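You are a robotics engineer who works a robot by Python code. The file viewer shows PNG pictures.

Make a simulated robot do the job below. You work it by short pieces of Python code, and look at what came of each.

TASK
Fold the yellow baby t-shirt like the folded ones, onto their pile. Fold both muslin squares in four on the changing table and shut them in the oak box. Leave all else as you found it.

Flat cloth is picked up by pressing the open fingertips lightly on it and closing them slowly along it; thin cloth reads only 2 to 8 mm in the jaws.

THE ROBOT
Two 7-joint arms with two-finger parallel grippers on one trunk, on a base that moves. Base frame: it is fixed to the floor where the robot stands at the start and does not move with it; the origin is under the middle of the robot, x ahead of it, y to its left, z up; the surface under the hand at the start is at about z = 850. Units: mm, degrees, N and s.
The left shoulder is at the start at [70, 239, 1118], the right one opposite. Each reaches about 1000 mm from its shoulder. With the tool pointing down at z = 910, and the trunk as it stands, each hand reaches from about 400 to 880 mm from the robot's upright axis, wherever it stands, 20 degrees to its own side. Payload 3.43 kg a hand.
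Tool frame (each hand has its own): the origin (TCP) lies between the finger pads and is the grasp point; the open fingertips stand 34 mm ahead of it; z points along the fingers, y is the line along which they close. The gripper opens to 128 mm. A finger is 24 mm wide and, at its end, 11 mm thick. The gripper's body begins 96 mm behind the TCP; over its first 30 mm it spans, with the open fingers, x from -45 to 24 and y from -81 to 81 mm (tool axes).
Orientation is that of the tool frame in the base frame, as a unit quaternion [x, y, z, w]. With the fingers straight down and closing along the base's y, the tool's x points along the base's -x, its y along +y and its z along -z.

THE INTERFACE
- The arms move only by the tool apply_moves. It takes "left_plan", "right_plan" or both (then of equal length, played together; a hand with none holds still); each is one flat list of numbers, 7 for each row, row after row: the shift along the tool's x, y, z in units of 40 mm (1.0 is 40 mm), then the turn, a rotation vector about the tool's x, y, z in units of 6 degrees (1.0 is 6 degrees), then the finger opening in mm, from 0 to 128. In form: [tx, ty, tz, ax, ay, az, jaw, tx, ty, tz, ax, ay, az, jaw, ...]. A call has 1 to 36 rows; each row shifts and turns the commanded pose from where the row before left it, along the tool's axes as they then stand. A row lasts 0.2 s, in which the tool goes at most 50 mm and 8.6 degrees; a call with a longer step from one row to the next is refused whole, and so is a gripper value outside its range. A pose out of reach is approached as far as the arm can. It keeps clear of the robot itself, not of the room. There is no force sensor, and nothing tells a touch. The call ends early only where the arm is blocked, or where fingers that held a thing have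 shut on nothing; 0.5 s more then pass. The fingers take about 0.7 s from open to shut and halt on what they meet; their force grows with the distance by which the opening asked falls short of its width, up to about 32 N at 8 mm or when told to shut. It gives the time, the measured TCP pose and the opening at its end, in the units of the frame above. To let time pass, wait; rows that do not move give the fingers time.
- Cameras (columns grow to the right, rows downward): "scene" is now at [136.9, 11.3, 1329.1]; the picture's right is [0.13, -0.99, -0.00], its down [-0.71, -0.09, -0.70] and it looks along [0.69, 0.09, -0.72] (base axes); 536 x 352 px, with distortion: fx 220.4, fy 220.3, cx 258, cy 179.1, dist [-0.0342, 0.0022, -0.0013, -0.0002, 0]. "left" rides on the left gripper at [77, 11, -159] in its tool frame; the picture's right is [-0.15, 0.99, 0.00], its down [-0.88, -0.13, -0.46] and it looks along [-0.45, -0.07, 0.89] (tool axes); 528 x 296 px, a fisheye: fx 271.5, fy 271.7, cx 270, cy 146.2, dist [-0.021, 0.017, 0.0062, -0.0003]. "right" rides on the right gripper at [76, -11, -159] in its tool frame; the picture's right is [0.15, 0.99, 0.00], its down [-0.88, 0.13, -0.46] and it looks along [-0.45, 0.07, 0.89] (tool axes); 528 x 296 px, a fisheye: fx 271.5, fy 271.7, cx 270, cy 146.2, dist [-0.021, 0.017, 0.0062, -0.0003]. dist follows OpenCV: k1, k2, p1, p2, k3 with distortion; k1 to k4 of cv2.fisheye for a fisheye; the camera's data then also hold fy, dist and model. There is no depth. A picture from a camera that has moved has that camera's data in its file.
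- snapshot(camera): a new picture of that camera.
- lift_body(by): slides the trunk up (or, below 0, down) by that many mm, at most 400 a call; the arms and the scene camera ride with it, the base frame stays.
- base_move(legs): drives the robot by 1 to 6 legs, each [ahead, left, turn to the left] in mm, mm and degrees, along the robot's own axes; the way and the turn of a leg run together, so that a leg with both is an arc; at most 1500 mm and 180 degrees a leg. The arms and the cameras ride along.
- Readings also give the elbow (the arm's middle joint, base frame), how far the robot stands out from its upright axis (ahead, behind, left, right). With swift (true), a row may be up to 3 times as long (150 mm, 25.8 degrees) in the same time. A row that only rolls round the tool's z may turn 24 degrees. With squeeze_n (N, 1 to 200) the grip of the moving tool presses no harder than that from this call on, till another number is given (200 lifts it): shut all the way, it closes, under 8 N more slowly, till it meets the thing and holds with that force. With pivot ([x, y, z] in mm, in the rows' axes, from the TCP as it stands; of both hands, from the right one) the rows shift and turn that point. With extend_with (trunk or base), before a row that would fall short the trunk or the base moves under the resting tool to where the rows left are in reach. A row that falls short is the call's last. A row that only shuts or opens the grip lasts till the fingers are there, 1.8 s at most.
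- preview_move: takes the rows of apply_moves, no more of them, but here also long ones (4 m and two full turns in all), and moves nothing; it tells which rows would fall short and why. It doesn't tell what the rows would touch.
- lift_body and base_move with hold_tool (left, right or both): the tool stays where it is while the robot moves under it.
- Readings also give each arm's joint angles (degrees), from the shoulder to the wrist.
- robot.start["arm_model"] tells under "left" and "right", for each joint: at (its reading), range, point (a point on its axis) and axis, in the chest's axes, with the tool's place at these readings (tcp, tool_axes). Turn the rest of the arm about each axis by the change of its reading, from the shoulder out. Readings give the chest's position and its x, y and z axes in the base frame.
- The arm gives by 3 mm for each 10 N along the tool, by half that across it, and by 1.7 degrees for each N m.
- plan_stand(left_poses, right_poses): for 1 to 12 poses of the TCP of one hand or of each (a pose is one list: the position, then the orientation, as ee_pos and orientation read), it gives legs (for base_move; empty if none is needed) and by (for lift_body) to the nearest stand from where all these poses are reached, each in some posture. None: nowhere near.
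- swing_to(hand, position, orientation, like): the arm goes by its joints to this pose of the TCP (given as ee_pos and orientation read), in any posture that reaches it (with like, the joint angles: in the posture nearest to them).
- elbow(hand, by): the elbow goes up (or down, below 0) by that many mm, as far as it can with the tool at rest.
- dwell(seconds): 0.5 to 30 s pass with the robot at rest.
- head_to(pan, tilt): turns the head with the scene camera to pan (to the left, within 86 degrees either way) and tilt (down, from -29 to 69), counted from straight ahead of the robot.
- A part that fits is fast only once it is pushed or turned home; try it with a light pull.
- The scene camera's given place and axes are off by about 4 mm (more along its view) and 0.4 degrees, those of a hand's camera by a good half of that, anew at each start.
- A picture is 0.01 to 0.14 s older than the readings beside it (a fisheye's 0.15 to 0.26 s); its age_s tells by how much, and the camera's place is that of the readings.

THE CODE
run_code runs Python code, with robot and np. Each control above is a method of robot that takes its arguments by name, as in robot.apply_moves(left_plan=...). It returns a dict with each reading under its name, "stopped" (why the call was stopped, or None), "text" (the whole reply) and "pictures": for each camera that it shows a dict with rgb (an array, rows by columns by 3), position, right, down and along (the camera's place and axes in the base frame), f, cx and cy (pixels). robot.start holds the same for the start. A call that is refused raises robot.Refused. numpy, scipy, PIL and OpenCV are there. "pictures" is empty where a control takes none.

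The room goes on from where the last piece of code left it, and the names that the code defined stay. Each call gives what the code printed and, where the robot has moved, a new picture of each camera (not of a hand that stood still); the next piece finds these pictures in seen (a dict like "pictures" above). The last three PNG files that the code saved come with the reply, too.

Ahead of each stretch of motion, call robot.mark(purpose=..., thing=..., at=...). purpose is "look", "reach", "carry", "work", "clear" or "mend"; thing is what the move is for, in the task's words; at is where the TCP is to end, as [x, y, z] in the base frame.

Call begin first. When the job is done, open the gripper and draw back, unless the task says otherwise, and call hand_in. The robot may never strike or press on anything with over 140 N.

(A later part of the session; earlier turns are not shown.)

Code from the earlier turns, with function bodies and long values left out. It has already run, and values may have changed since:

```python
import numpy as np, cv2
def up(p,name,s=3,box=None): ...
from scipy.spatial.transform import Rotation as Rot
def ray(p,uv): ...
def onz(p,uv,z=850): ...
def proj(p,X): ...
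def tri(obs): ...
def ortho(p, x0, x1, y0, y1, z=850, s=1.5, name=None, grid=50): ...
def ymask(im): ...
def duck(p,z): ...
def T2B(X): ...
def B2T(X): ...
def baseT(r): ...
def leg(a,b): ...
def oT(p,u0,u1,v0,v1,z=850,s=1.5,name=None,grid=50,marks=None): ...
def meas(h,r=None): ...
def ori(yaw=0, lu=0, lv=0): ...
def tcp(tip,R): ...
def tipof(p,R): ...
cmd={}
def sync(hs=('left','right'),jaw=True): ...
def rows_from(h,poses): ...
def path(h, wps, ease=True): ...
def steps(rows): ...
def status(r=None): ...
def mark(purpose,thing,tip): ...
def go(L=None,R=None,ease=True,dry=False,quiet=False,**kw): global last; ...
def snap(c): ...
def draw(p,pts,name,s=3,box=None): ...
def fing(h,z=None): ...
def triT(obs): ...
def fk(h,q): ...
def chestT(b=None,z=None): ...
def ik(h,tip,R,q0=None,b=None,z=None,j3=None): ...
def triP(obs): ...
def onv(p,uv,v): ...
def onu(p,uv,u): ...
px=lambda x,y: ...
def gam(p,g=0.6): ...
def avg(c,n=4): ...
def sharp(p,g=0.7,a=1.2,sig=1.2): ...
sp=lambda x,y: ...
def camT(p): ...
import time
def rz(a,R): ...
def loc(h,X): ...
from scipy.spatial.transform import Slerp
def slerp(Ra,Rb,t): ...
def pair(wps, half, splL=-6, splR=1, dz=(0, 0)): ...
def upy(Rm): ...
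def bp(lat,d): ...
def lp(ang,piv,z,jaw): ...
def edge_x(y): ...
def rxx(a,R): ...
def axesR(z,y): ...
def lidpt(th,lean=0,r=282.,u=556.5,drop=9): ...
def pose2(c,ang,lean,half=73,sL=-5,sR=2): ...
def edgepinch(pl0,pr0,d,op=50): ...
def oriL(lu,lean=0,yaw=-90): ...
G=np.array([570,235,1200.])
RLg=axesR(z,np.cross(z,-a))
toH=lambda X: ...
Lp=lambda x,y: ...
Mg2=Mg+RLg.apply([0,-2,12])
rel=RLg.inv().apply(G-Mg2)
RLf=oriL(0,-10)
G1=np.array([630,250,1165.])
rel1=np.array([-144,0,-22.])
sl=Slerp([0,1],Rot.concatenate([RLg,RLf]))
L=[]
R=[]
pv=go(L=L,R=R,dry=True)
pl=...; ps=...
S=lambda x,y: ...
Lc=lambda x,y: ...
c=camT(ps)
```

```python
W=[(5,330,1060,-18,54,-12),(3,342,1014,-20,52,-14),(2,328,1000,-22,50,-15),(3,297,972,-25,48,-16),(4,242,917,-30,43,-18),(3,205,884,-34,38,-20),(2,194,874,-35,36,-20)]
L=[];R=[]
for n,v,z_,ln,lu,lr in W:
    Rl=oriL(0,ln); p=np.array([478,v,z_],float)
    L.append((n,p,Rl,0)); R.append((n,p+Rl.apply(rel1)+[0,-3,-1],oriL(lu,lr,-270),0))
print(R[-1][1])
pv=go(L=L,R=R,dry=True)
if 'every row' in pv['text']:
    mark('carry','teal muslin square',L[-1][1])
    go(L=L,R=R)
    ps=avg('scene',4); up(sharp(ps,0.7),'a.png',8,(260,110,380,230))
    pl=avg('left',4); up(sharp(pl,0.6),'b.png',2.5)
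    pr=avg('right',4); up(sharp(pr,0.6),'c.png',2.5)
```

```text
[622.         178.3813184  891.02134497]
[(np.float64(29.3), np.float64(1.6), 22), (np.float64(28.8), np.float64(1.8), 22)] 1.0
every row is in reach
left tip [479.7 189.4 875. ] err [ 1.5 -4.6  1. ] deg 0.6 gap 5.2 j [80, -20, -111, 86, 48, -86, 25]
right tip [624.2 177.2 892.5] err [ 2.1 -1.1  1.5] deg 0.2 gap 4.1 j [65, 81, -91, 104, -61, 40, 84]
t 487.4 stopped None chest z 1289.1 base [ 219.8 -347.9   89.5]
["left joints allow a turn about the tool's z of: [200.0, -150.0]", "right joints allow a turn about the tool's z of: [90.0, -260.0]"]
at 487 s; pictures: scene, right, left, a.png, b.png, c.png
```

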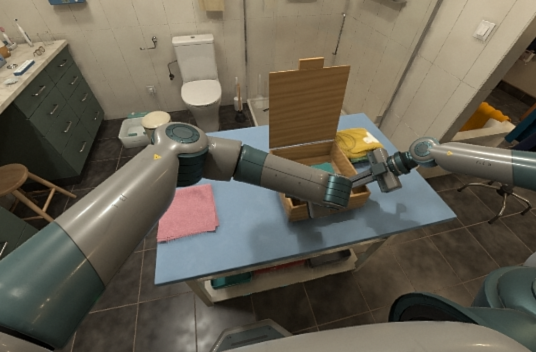

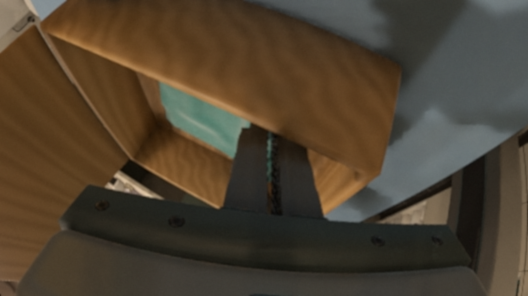

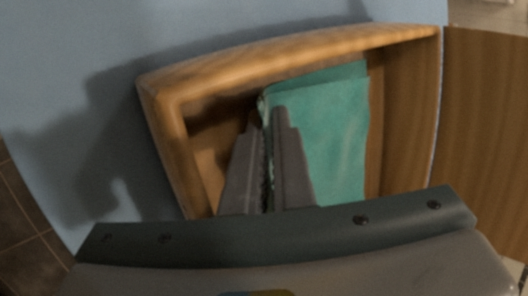

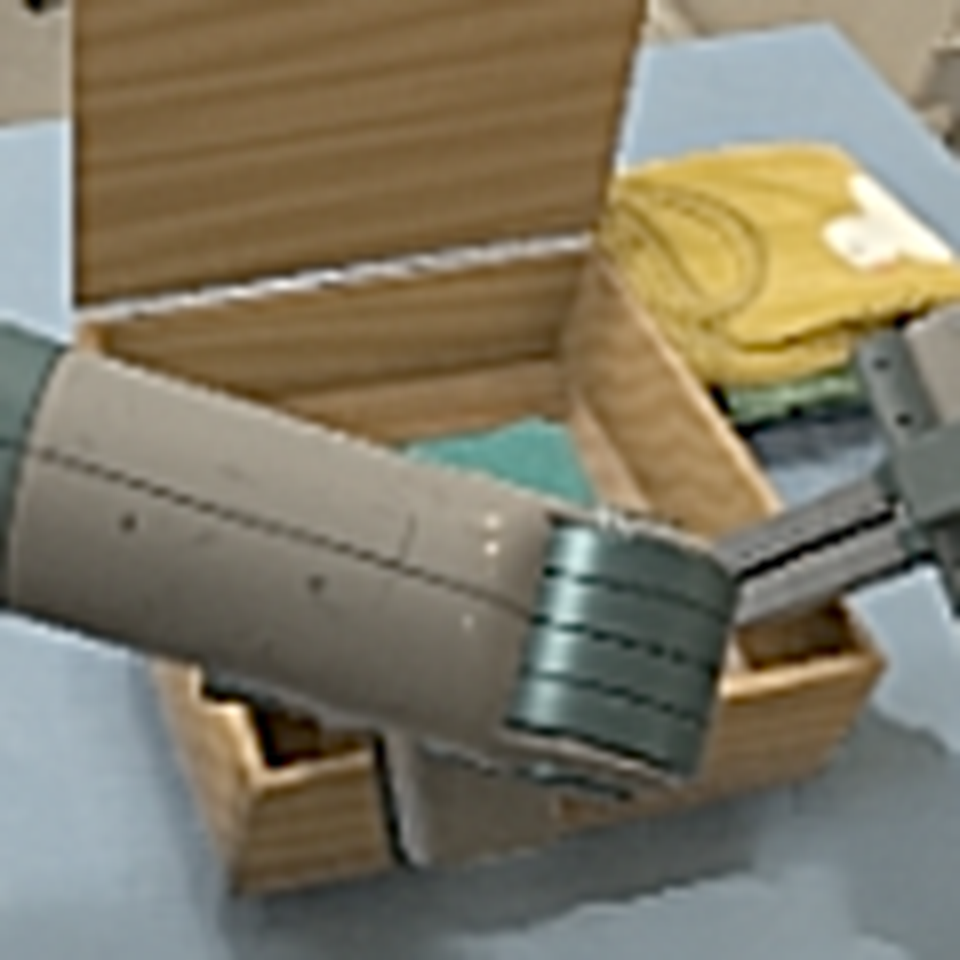

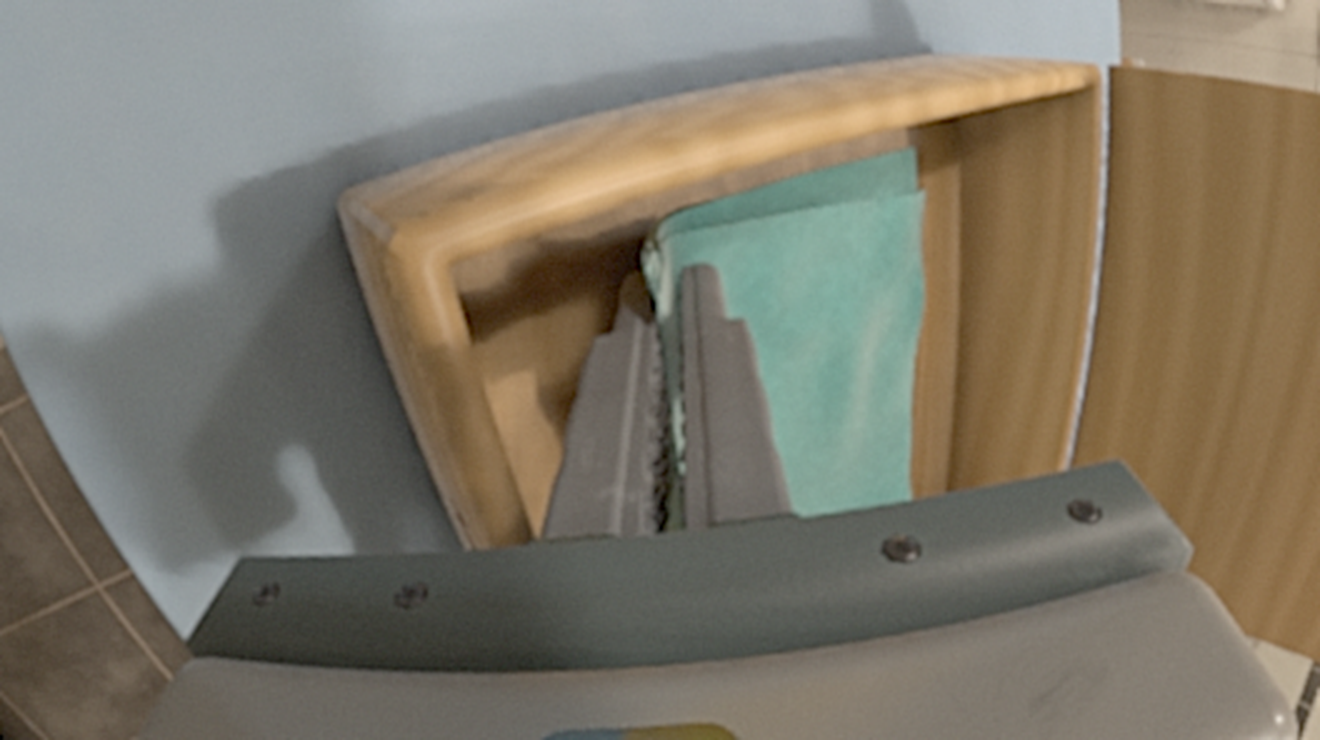

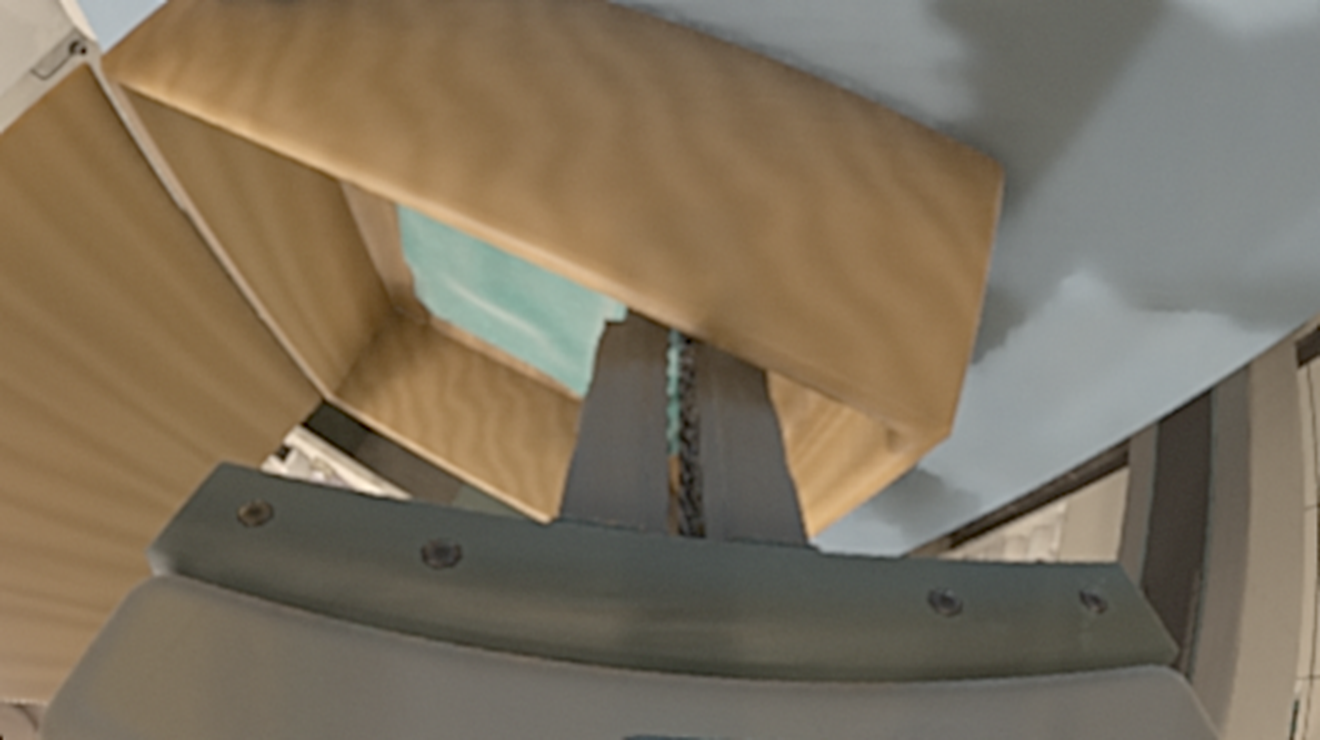

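```python
mark('clear','teal muslin square',[462,165,985])
Rl=cmd['left'][1]; Rr=cmd['right'][1]; tl=tipof(*cmd['left'][:2]); tr=tipof(*cmd['right'][:2])
zl=Rl.apply([0,0,1]); zr=Rr.apply([0,0,1])
tl1=tl+8*upy(Rl); tr1=tr+5*upy(Rr)
L=[(3,tl1,None,21),(5,tl1-56*zl+[0,1,1],None,21),(4,np.array([462,165,985.]),oriL(0,-25),24)]
R=[(3,tr1,None,18),(5,tr1-45*zr+[0,0,2],None,18),(4,np.array([668,175,985.]),oriL(36,-12,-270),24)]
go(L=L,R=R)
time.sleep(1)
ps=avg('scene',4); 
pl=avg('left',4); up(sharp(pl,0.6),'b.png',2.5)
oT(sharp(pl,0.6),400,710,90,400,z=862,s=3,name='a.png')
pr=avg('right',4); up(sharp(pr,0.6),'c.png',2.5)
```

```text
left tip [461.3 163.1 987.2] err [-1.  -1.7  2.3] deg 0.7 gap 24.1 j [88, -15, -96, 94, 64, -92, 20]
right tip [668.  175.6 987. ] err [-0.1  0.7  2.1] deg 0.4 gap 24.1 j [74, 83, -86, 100, -58, 62, 90]
t 491.1 stopped None chest z 1288.8 base [ 219.8 -347.9   89.5]
["left joints allow a turn about the tool's z of: [200.0, -170.0]", "right joints allow a turn about the tool's z of: [80.0, -260.0]"]
at 491 s; pictures: scene, right, left, b.png, a.png, c.png
```

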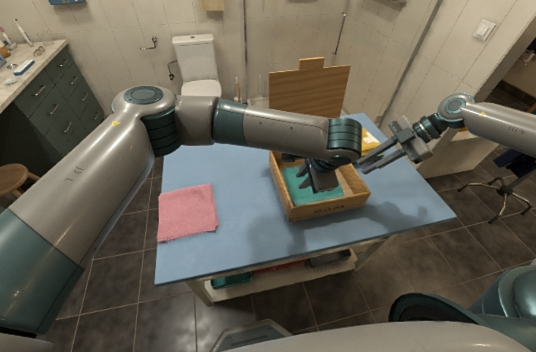

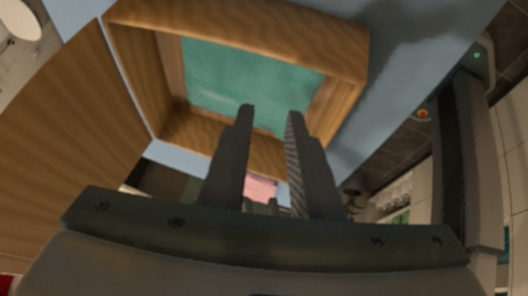

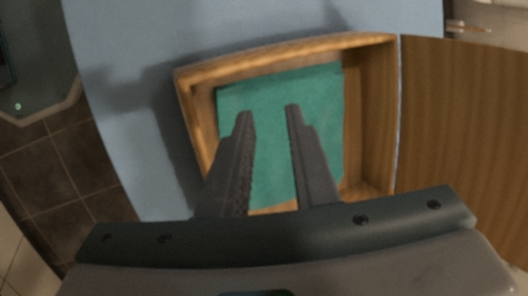

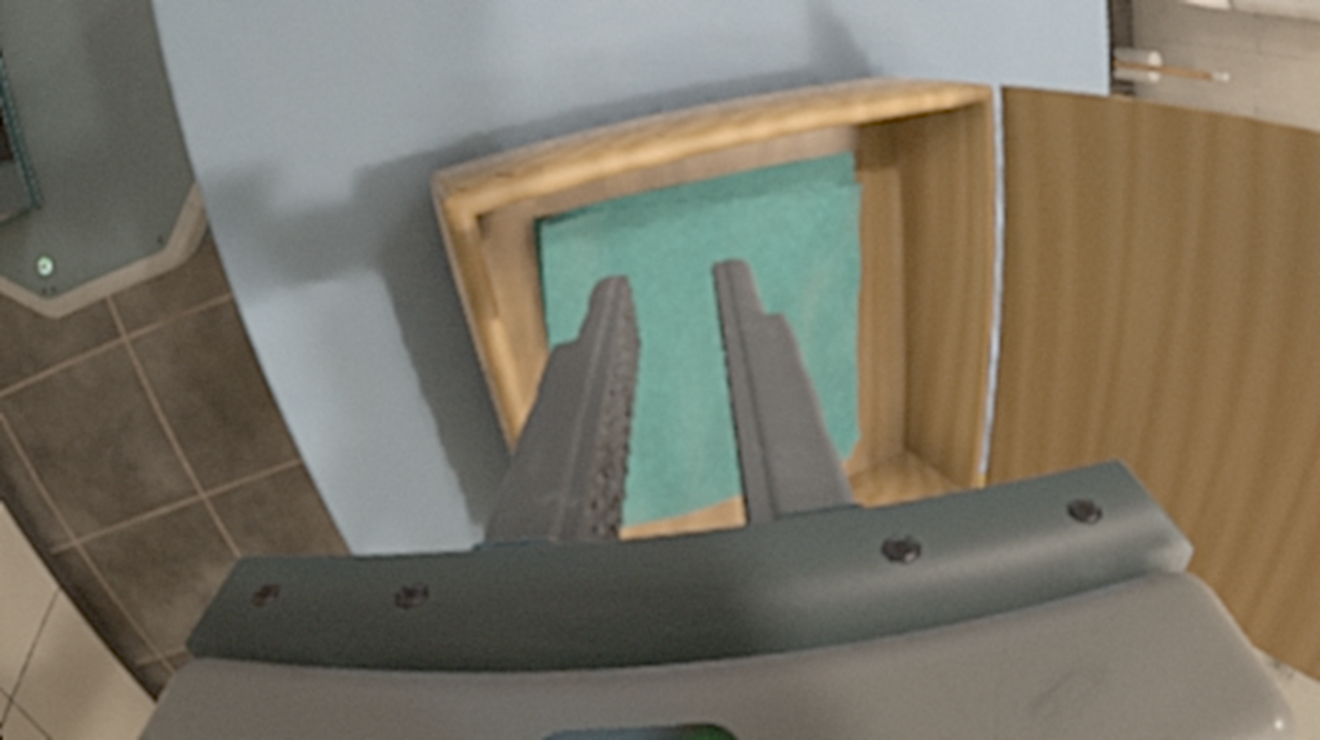

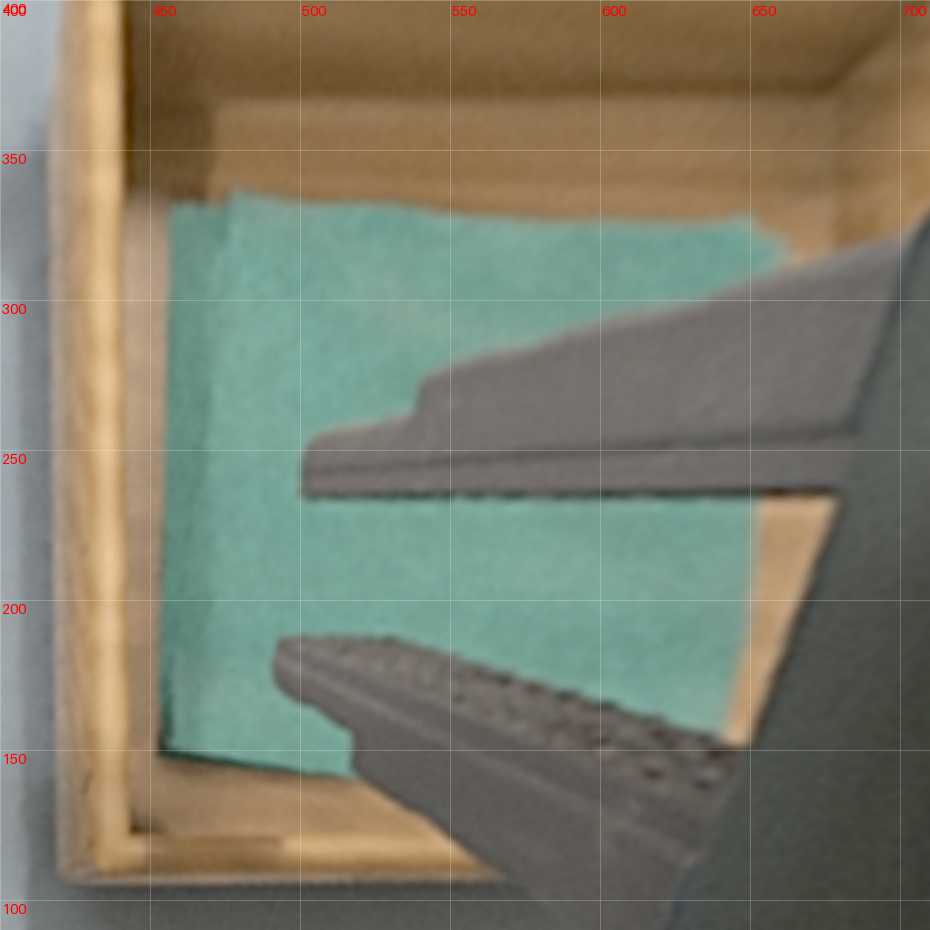

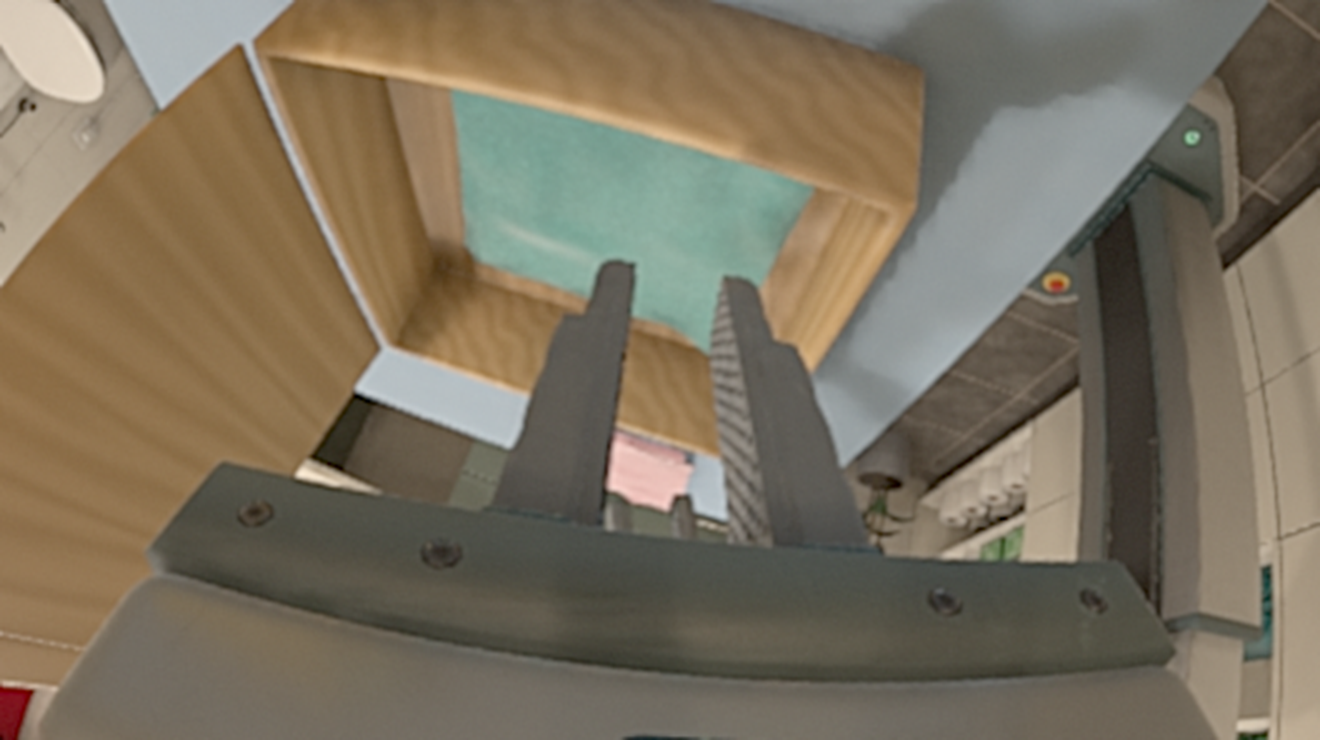

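```python
ps=avg('scene',6)
oT(sharp(ps,0.8),-40,260,80,380,z=856,s=3,name='a.png')
RLp=oriL(0,3)
mark('reach','pink muslin square',[180,300,852])
L=[(5,np.array([340,215,975.]),oriL(0,-12),40),(7,np.array([180,300,905.]),RLp,50)]
pv=go(L=L,dry=True)
if 'every row' in pv['text']:
    go(L=L)
    pl=avg('left',6); up(sharp(pl,0.7),'b.png',2.5)
    oT(sharp(pl,0.8),60,260,200,400,z=856,s=4.5,name='c.png',grid=20)
```

```text
[(np.float64(37.4), np.float64(2.6), 12)] 1.0
every row is in reach
left tip [181.1 298.8 903.6] err [ 0.8 -1.1 -1.5] deg 0.7 gap 50.3 j [80, 18, -92, 81, 84, -85, -26]
right tip [668.  175.6 987. ] err [-0.1  0.7  2.1] deg 0.3 gap 24.1 j [74, 83, -86, 100, -58, 62, 90]
t 494.6 stopped None chest z 1288.1 base [ 219.8 -347.9   89.5]
["left joints allow a turn about the tool's z of: [140.0, -200.0]"]
at 495 s; pictures: scene, left, a.png, b.png, c.png
```

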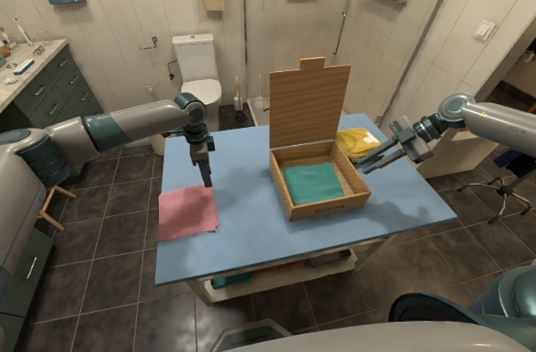

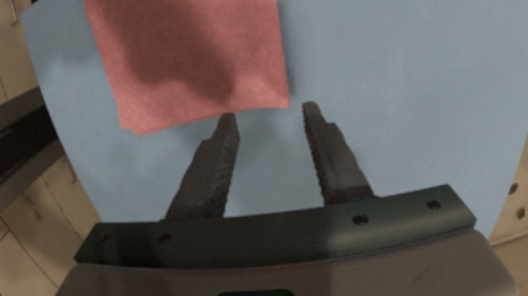

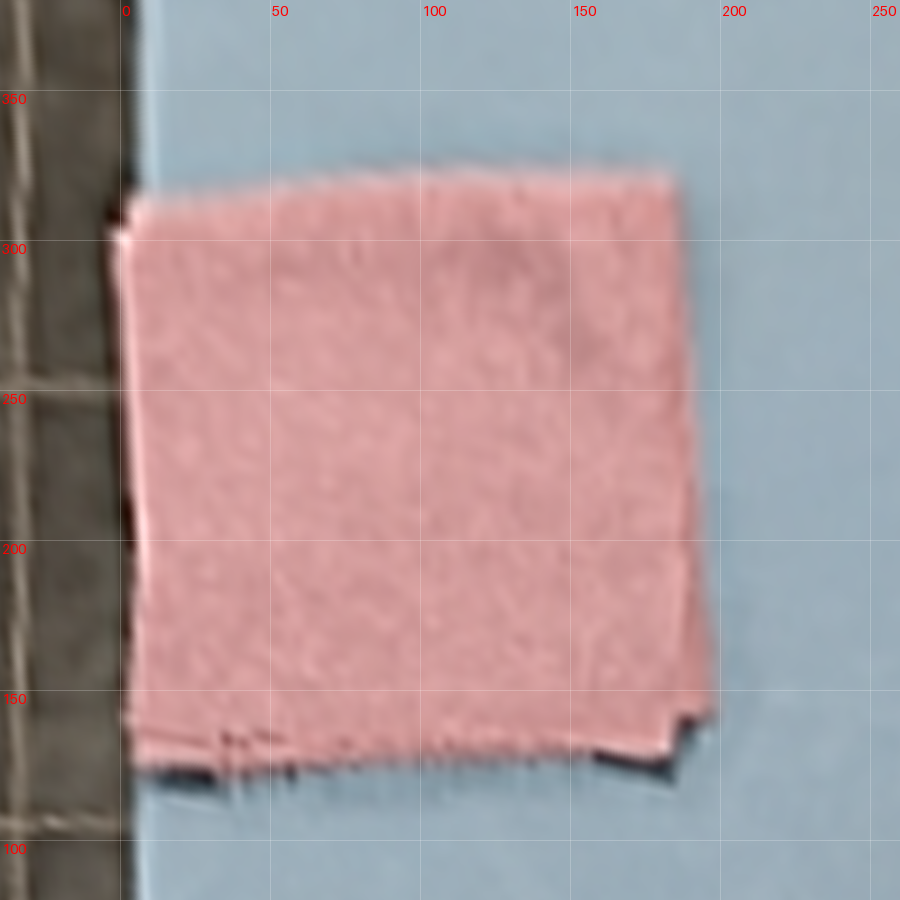

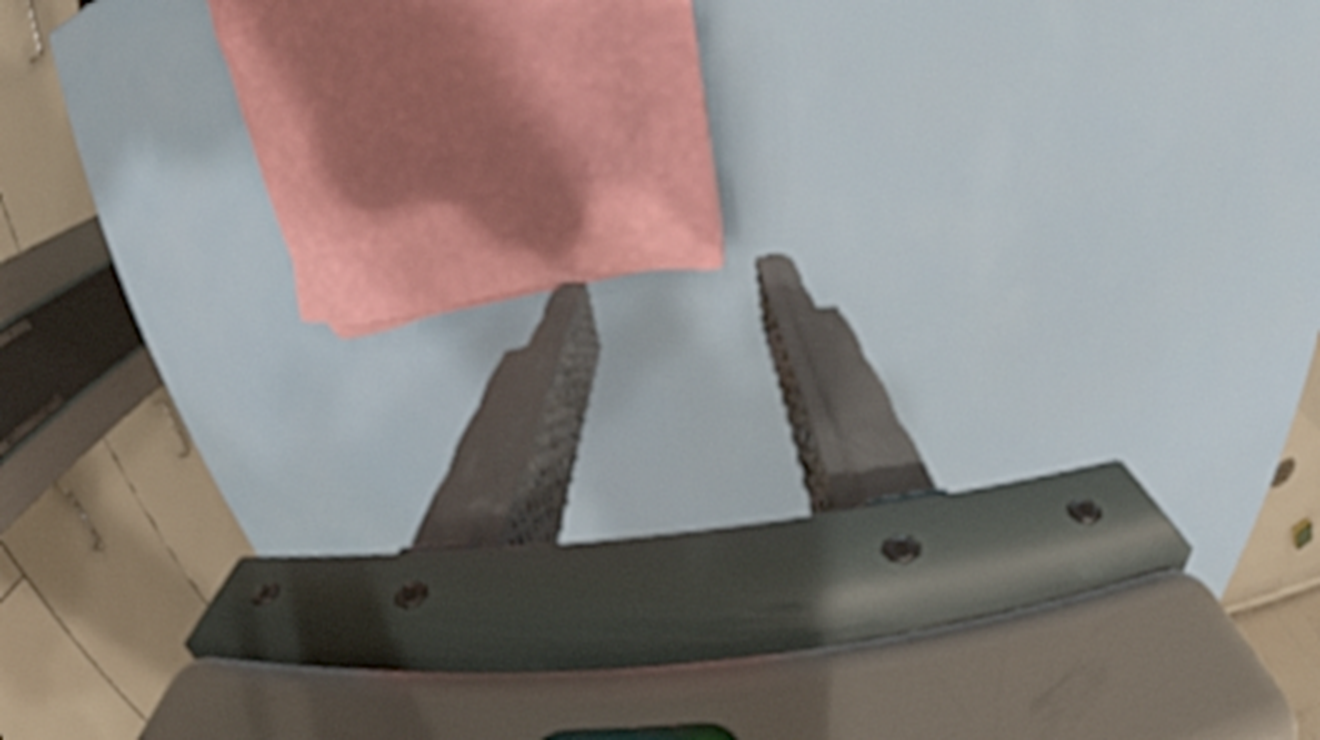

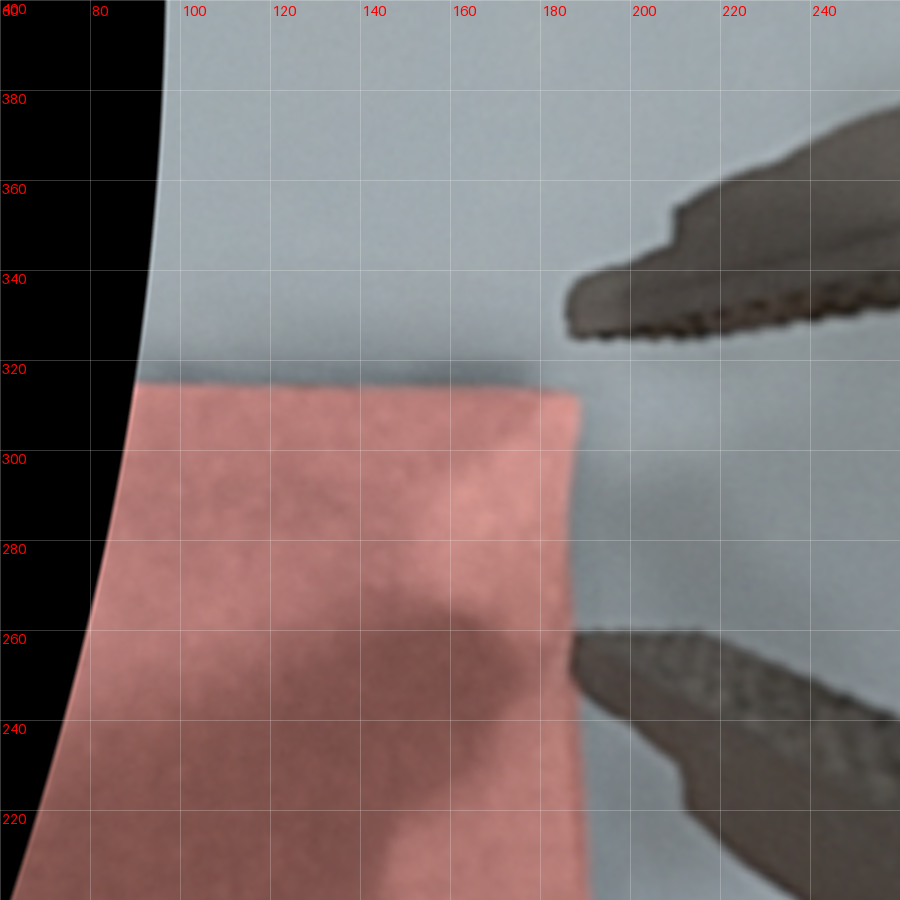

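```python
p0=np.array([171,295.5,852.])
mark('reach','pink muslin square',p0)
go(L=[(3,p0+[0,0,14],None,50),(3,p0,None,50)])
d=np.array([0,-1,0.]); op=50; s=(op-8)/2
go(L=[(1,p0+d*s/8,None,op),(7,p0+d*s,None,op-(op-8)*7/8),(1,None,None,6),(2,None,None,0)],ease=False)
pl=avg('left',4); up(sharp(pl,0.7),'b.png',4,(130,0,380,200))
ps=avg('scene',4); up(sharp(ps,0.7),'a.png',10,(150,160,240,250))
```

```text
left tip [172.8 294.  851.6] err [ 1.5 -1.4 -0.5] deg 0.7 gap 50.3 j [77, 18, -94, 80, 82, -80, -27]
right tip [667.9 175.6 987. ] err [-0.2  0.7  2.1] deg 0.3 gap 24.1 j [74, 83, -86, 100, -58, 62, 90]
t 496.0 stopped None chest z 1287.7 base [ 219.8 -347.9   89.5]
["left joints allow a turn about the tool's z of: [140.0, -200.0]"]
left tip [172.9 273.7 853.2] err [ 1.6 -0.6  1.1] deg 0.5 gap 10.4 j [76, 19, -94, 85, 81, -81, -23]
right tip [668.  175.5 987. ] err [-0.1  0.6  2.1] deg 0.3 gap 24.1 j [74, 83, -86, 99, -58, 62, 90]
t 499.0 stopped None chest z 1287.7 base [ 219.8 -347.9   89.5]
["left joints allow a turn about the tool's z of: [140.0, -200.0]"]
at 499 s; pictures: scene, left, b.png, a.png
```

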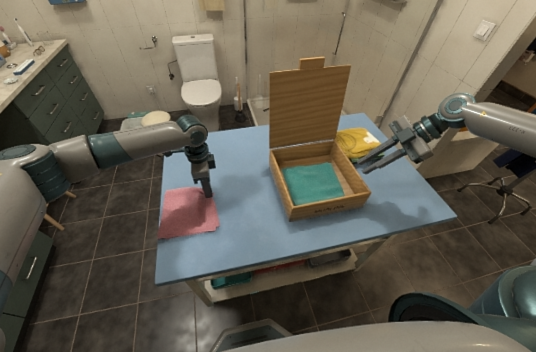

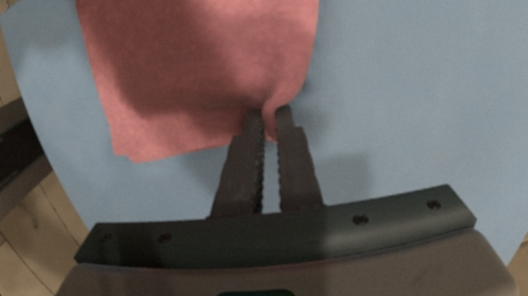

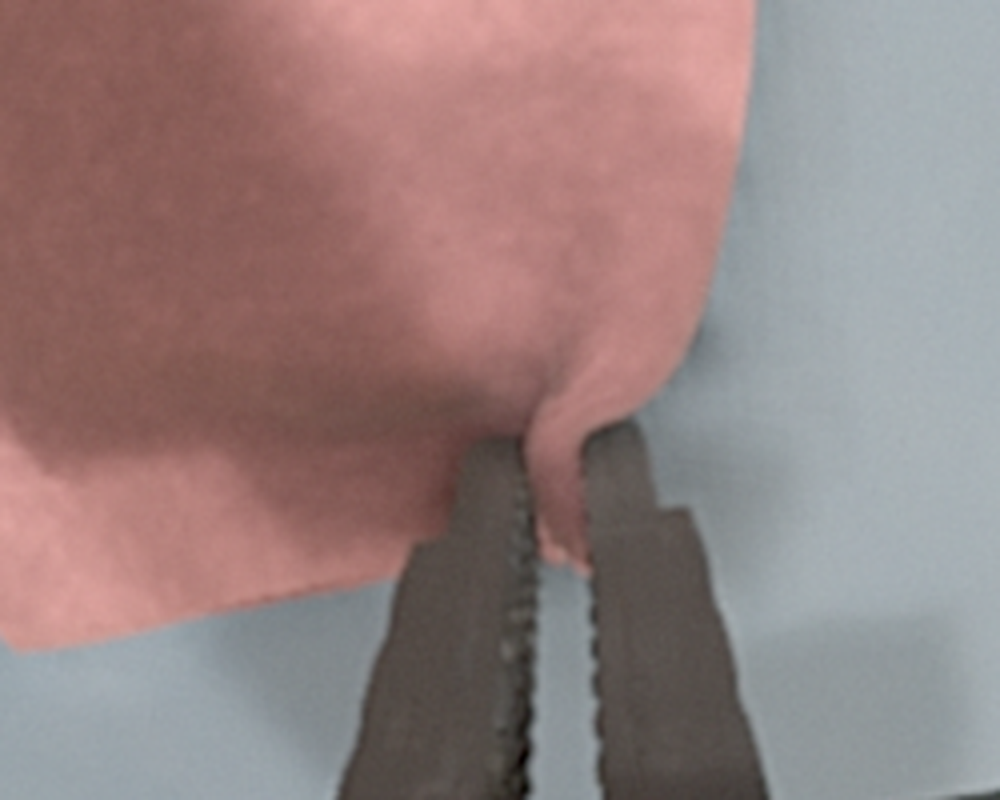

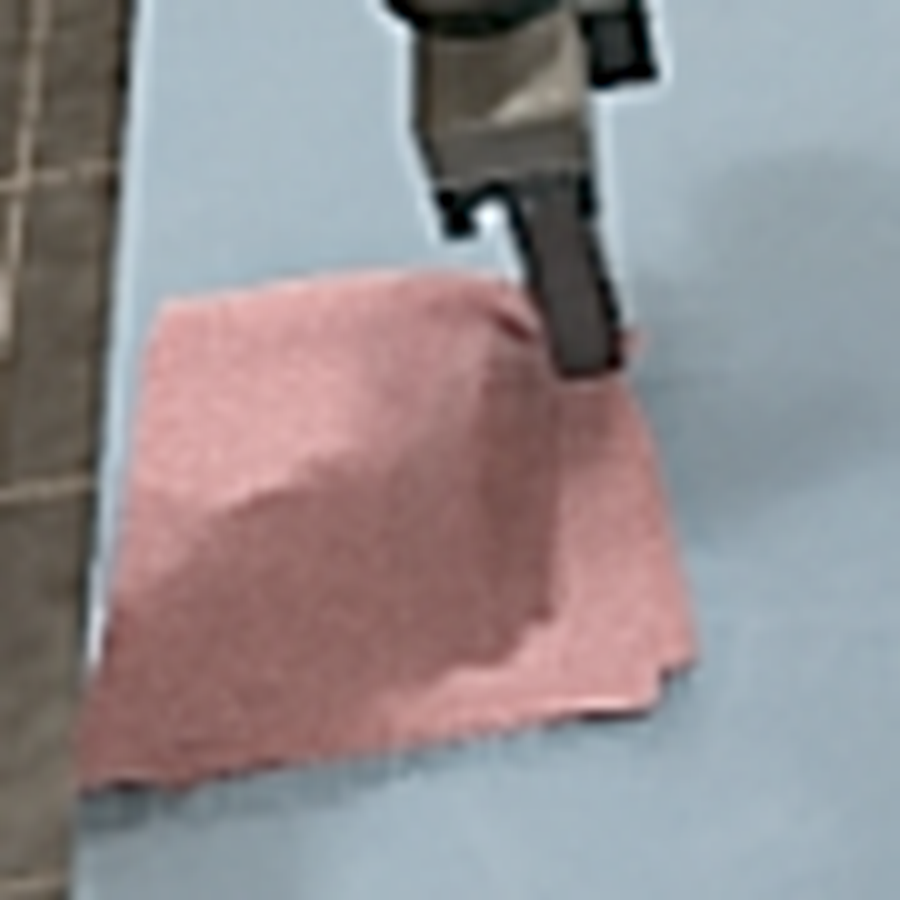

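```python
G=np.array([300,200,1160.])
L=[(4,np.array([173,266,895.]),oriL(-2,2),0),(7,np.array([210,228,1020.]),oriL(-15,-3),0),(8,G,oriL(-30,-8),0)]
R=[(4,np.array([655,178,1000.]),oriL(38,-10,-270),30),(7,np.array([570,190,1030.]),oriL(46,-4,-270),64),(8,np.array([470,200,1040.]),oriL(54,0,-270),96)]
pv=go(L=L,R=R,dry=True)
if 'every row' in pv['text']:
    mark('carry','pink muslin square',G)
    go(L=L,R=R)
    time.sleep(1)
    ps=avg('scene',6); up(sharp(ps,0.7),'a.png',7,(180,70,320,210))
    pr=avg('right',6); up(sharp(pr,0.6),'b.png',4,(150,0,400,230))
    pl=avg('left',6); up(sharp(pl,0.6),'c.png',4,(150,0,400,230))
```

```text
[(np.float64(27.1), np.float64(2.0), 19), (np.float64(16.4), np.float64(1.4), 19)] 1.0
every row is in reach
left tip [ 298.1  199.2 1159.7] err [-2.1 -0.5 -0.4] deg 0.6 gap 9.2 j [91, 25, -74, 113, 90, -74, -3]
right tip [ 469.7  200.2 1040.9] err [-0.3  0.4  0.8] deg 0.4 gap 96.6 j [75, 68, -84, 103, -46, 59, 107]
t 503.9 stopped None chest z 1287.9 base [ 219.8 -347.9   89.5]
["left joints allow a turn about the tool's z of: [160.0, -170.0]", "right joints allow a turn about the tool's z of: [70.0, -290.0]"]
at 506 s; pictures: scene, right, left, a.png, b.png, c.png
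```

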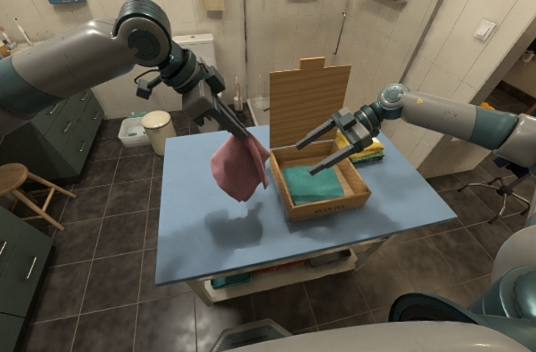

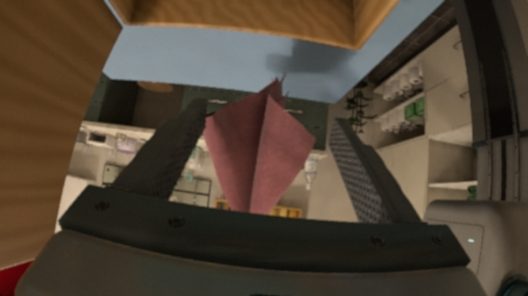

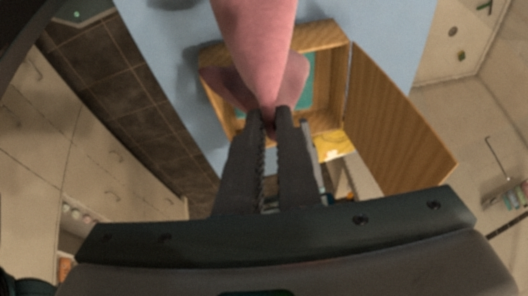

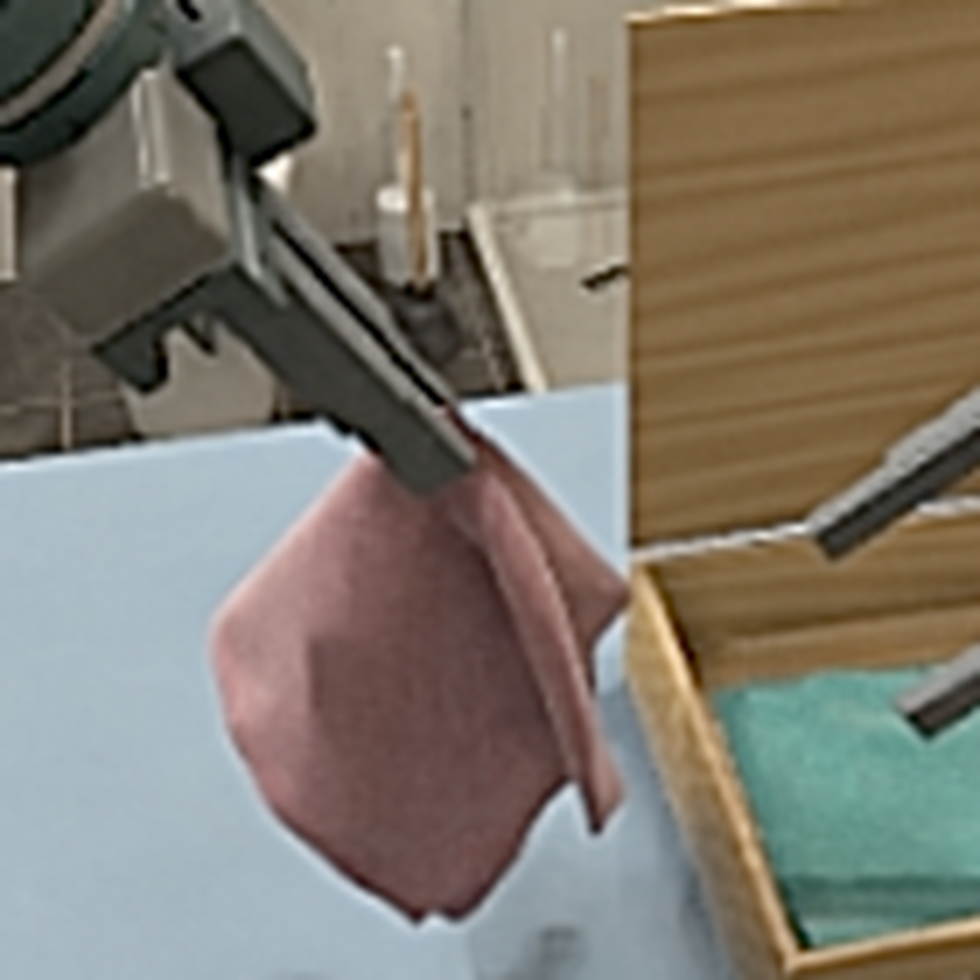

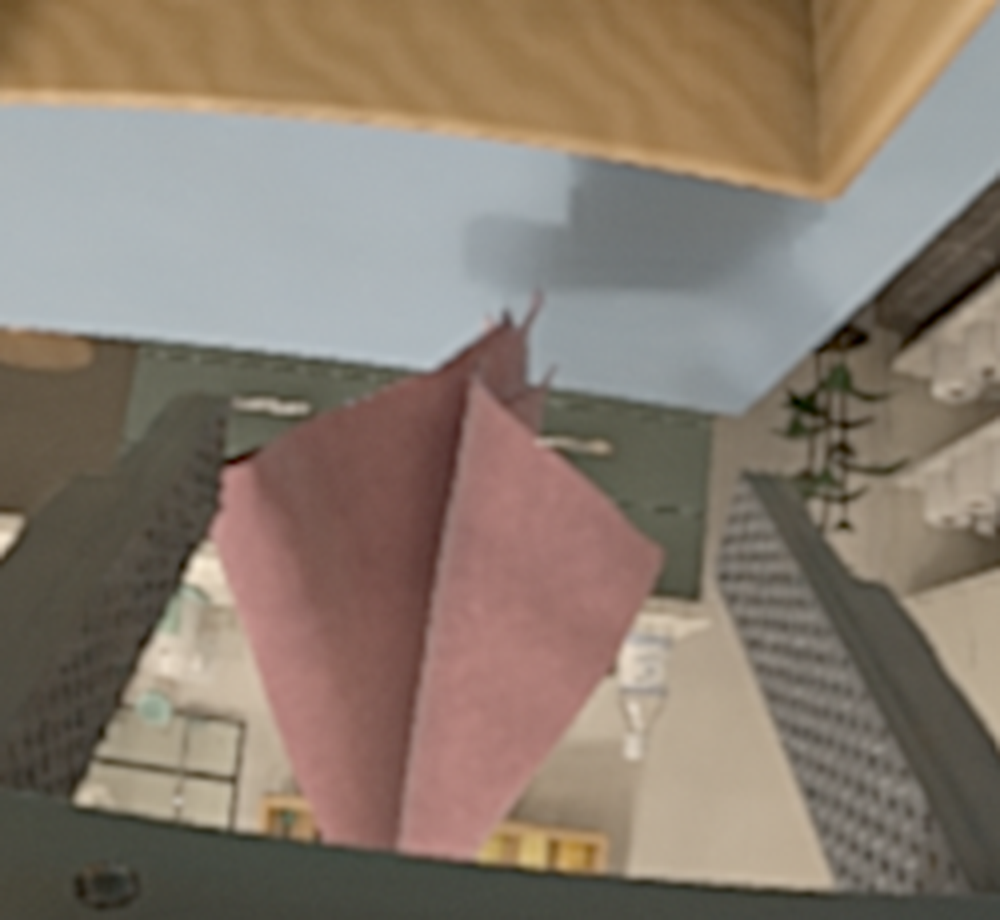

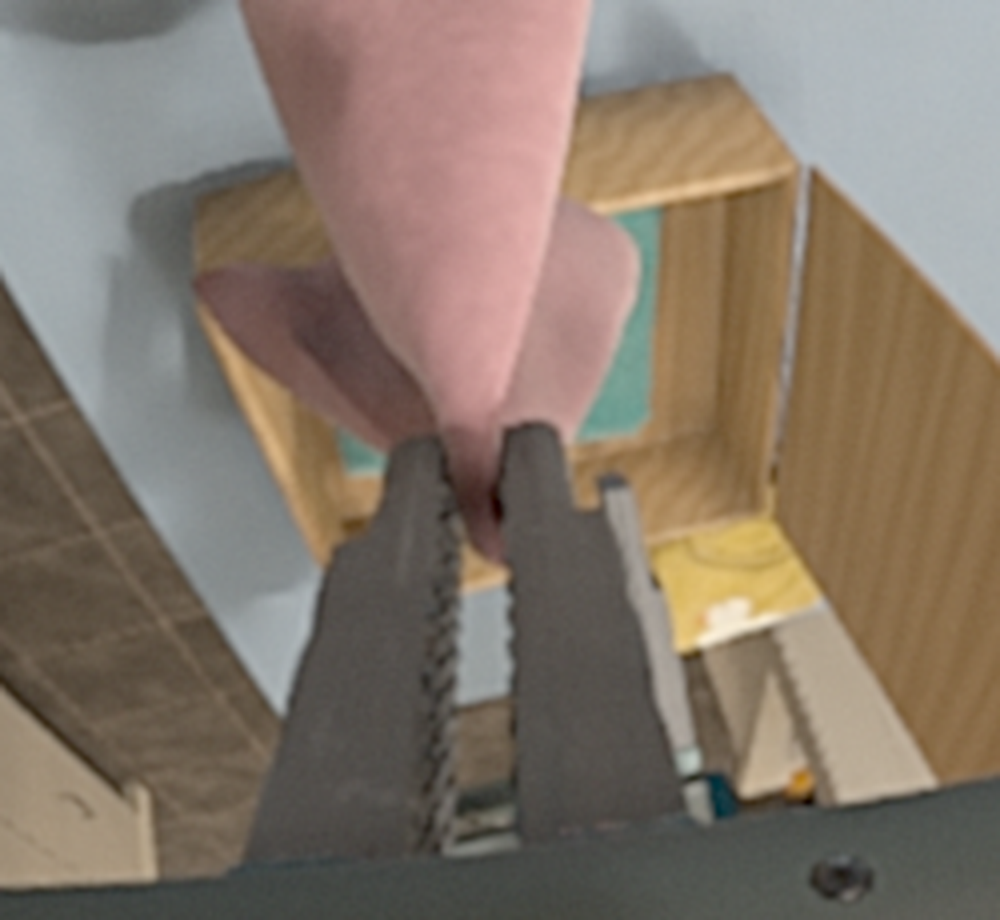

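```python
S=lambda x,y:(180+x/7-.5,70+y/7-.5)
Lc=lambda x,y:(150+x/4-.5,y/4-.5)
for nm,obs in [('near tip',[(ps,S(597,833)),(pr,Lc(662,552)),(pl,Lc(197,285))]),
               ('near tip2',[(pr,Lc(662,552)),(pl,Lc(197,285))]),
               ('far tip',[(ps,S(628,595)),(pr,Lc(222,475)),(pl,Lc(638,262))]),
               ('far tip2',[(pr,Lc(222,475)),(pl,Lc(638,262))]),
               ('mid',[(ps,S(623,795)),(pr,Lc(475,372))]),
               ('low',[(ps,S(418,922)),(pr,Lc(540,290))]),
               ('low2',[(ps,S(458,918)),(pr,Lc(507,312))])]:
    X,e=triP(obs); print(nm,X,np.round(e,1).tolist(),round(np.linalg.norm(X-[301,202,1183])))
up(sharp(ps,0.6),'a.png',14,(230,130,290,210))
up(sharp(pr,0.5),'b.png',7,(190,60,330,220))
```

```text
near tip [ 340.8  131.6 1021.9] [[-0.2, -0.1], [0.6, -0.3], [0.3, 0.2]] 180
near tip2 [ 339.9  131.8 1022.2] [[0.3, 0.1], [0.2, -0.2]] 180
far tip [ 382.6  266.2 1019.9] [[-1.9, -1.7], [0.3, -4.9], [-3.4, 3.6]] 193
far tip2 [ 373.4  268.6 1023.8] [[-1.2, 0.3], [-1.0, -0.1]] 187
mid [366.  192.7 975.6] [[-1.1, -2.5], [5.9, -3.3]] 218
low [274.4 176.7 910.7] [[0.6, 1.0], [-2.0, 1.1]] 275
low2 [288.8 180.5 921.4] [[-1.0, -2.1], [4.3, -2.3]] 263
at 506 s; pictures: a.png, b.png
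```

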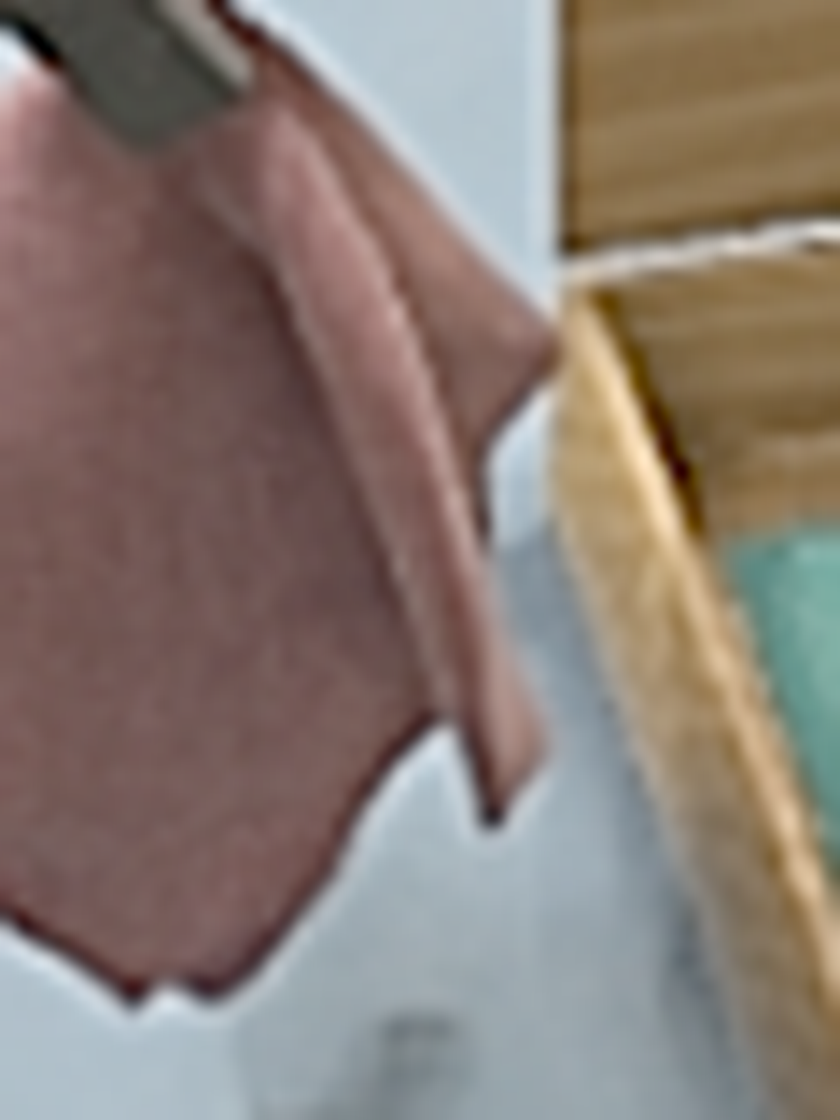

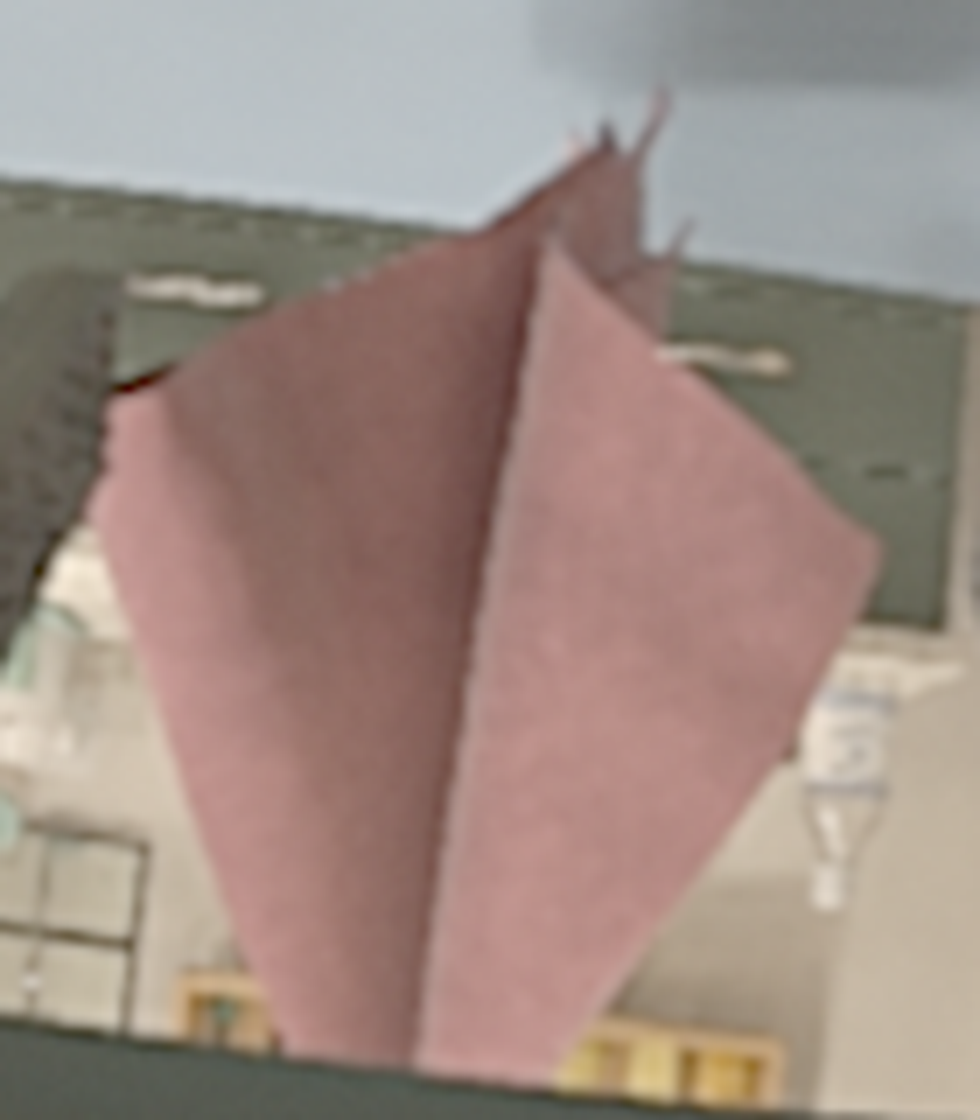

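```python
AP=np.array([301,202,1183.]); Tn=np.array([340,132,1022.]); Tf=np.array([375,268,1023.])
Mh=(Tn+Tf)/2; a=(Mh-AP); a/=np.linalg.norm(a)
y=Tn-Tf; y-=a*(y@a); y/=np.linalg.norm(y); z=np.cross(a,y)
RRg=axesR(z,y); print(RRg.as_matrix().T.round(2))
Mg=Mh-36*a+28*z
pre=Mh-62*a-28*z
print(Mg,pre,ik('right',Mg,RRg))
mark('reach','pink muslin square',Mg)
go(R=[(6,pre,RRg,128)])
pr0=pr
ps=avg('scene',6); up(sharp(ps,0.7),'a.png',7,(180,70,320,210))
pr=avg('right',6); up(sharp(pr,0.55),'b.png',3.5,(120,0,420,230))
```

```text
[[ 0.33 -0.01 -0.94]
 [-0.23 -0.97 -0.07]
 [-0.92  0.24 -0.33]]
[ 319.92024132  207.0851738  1047.35079576] [ 362.54096187  194.06664201 1090.0824235 ] ([65, 61, -84, 117, -48, 22, 112], 0.0, [823.0, -70.0, 1194.0])
left tip [ 298.   198.7 1159.7] err [-2.2 -1.  -0.4] deg 0.6 gap 9.2 j [91, 25, -74, 113, 90, -74, -3]
right tip [ 362.4  194.2 1091.2] err [-0.1  0.3  1.2] deg 0.3 gap 128.0 j [68, 68, -81, 121, -44, 26, 112]
t 507.4 stopped None chest z 1287.9 base [ 219.8 -347.9   89.5]
["right joints allow a turn about the tool's z of: [130.0, -310.0]"]
at 507 s; pictures: scene, right, a.png, b.png
```

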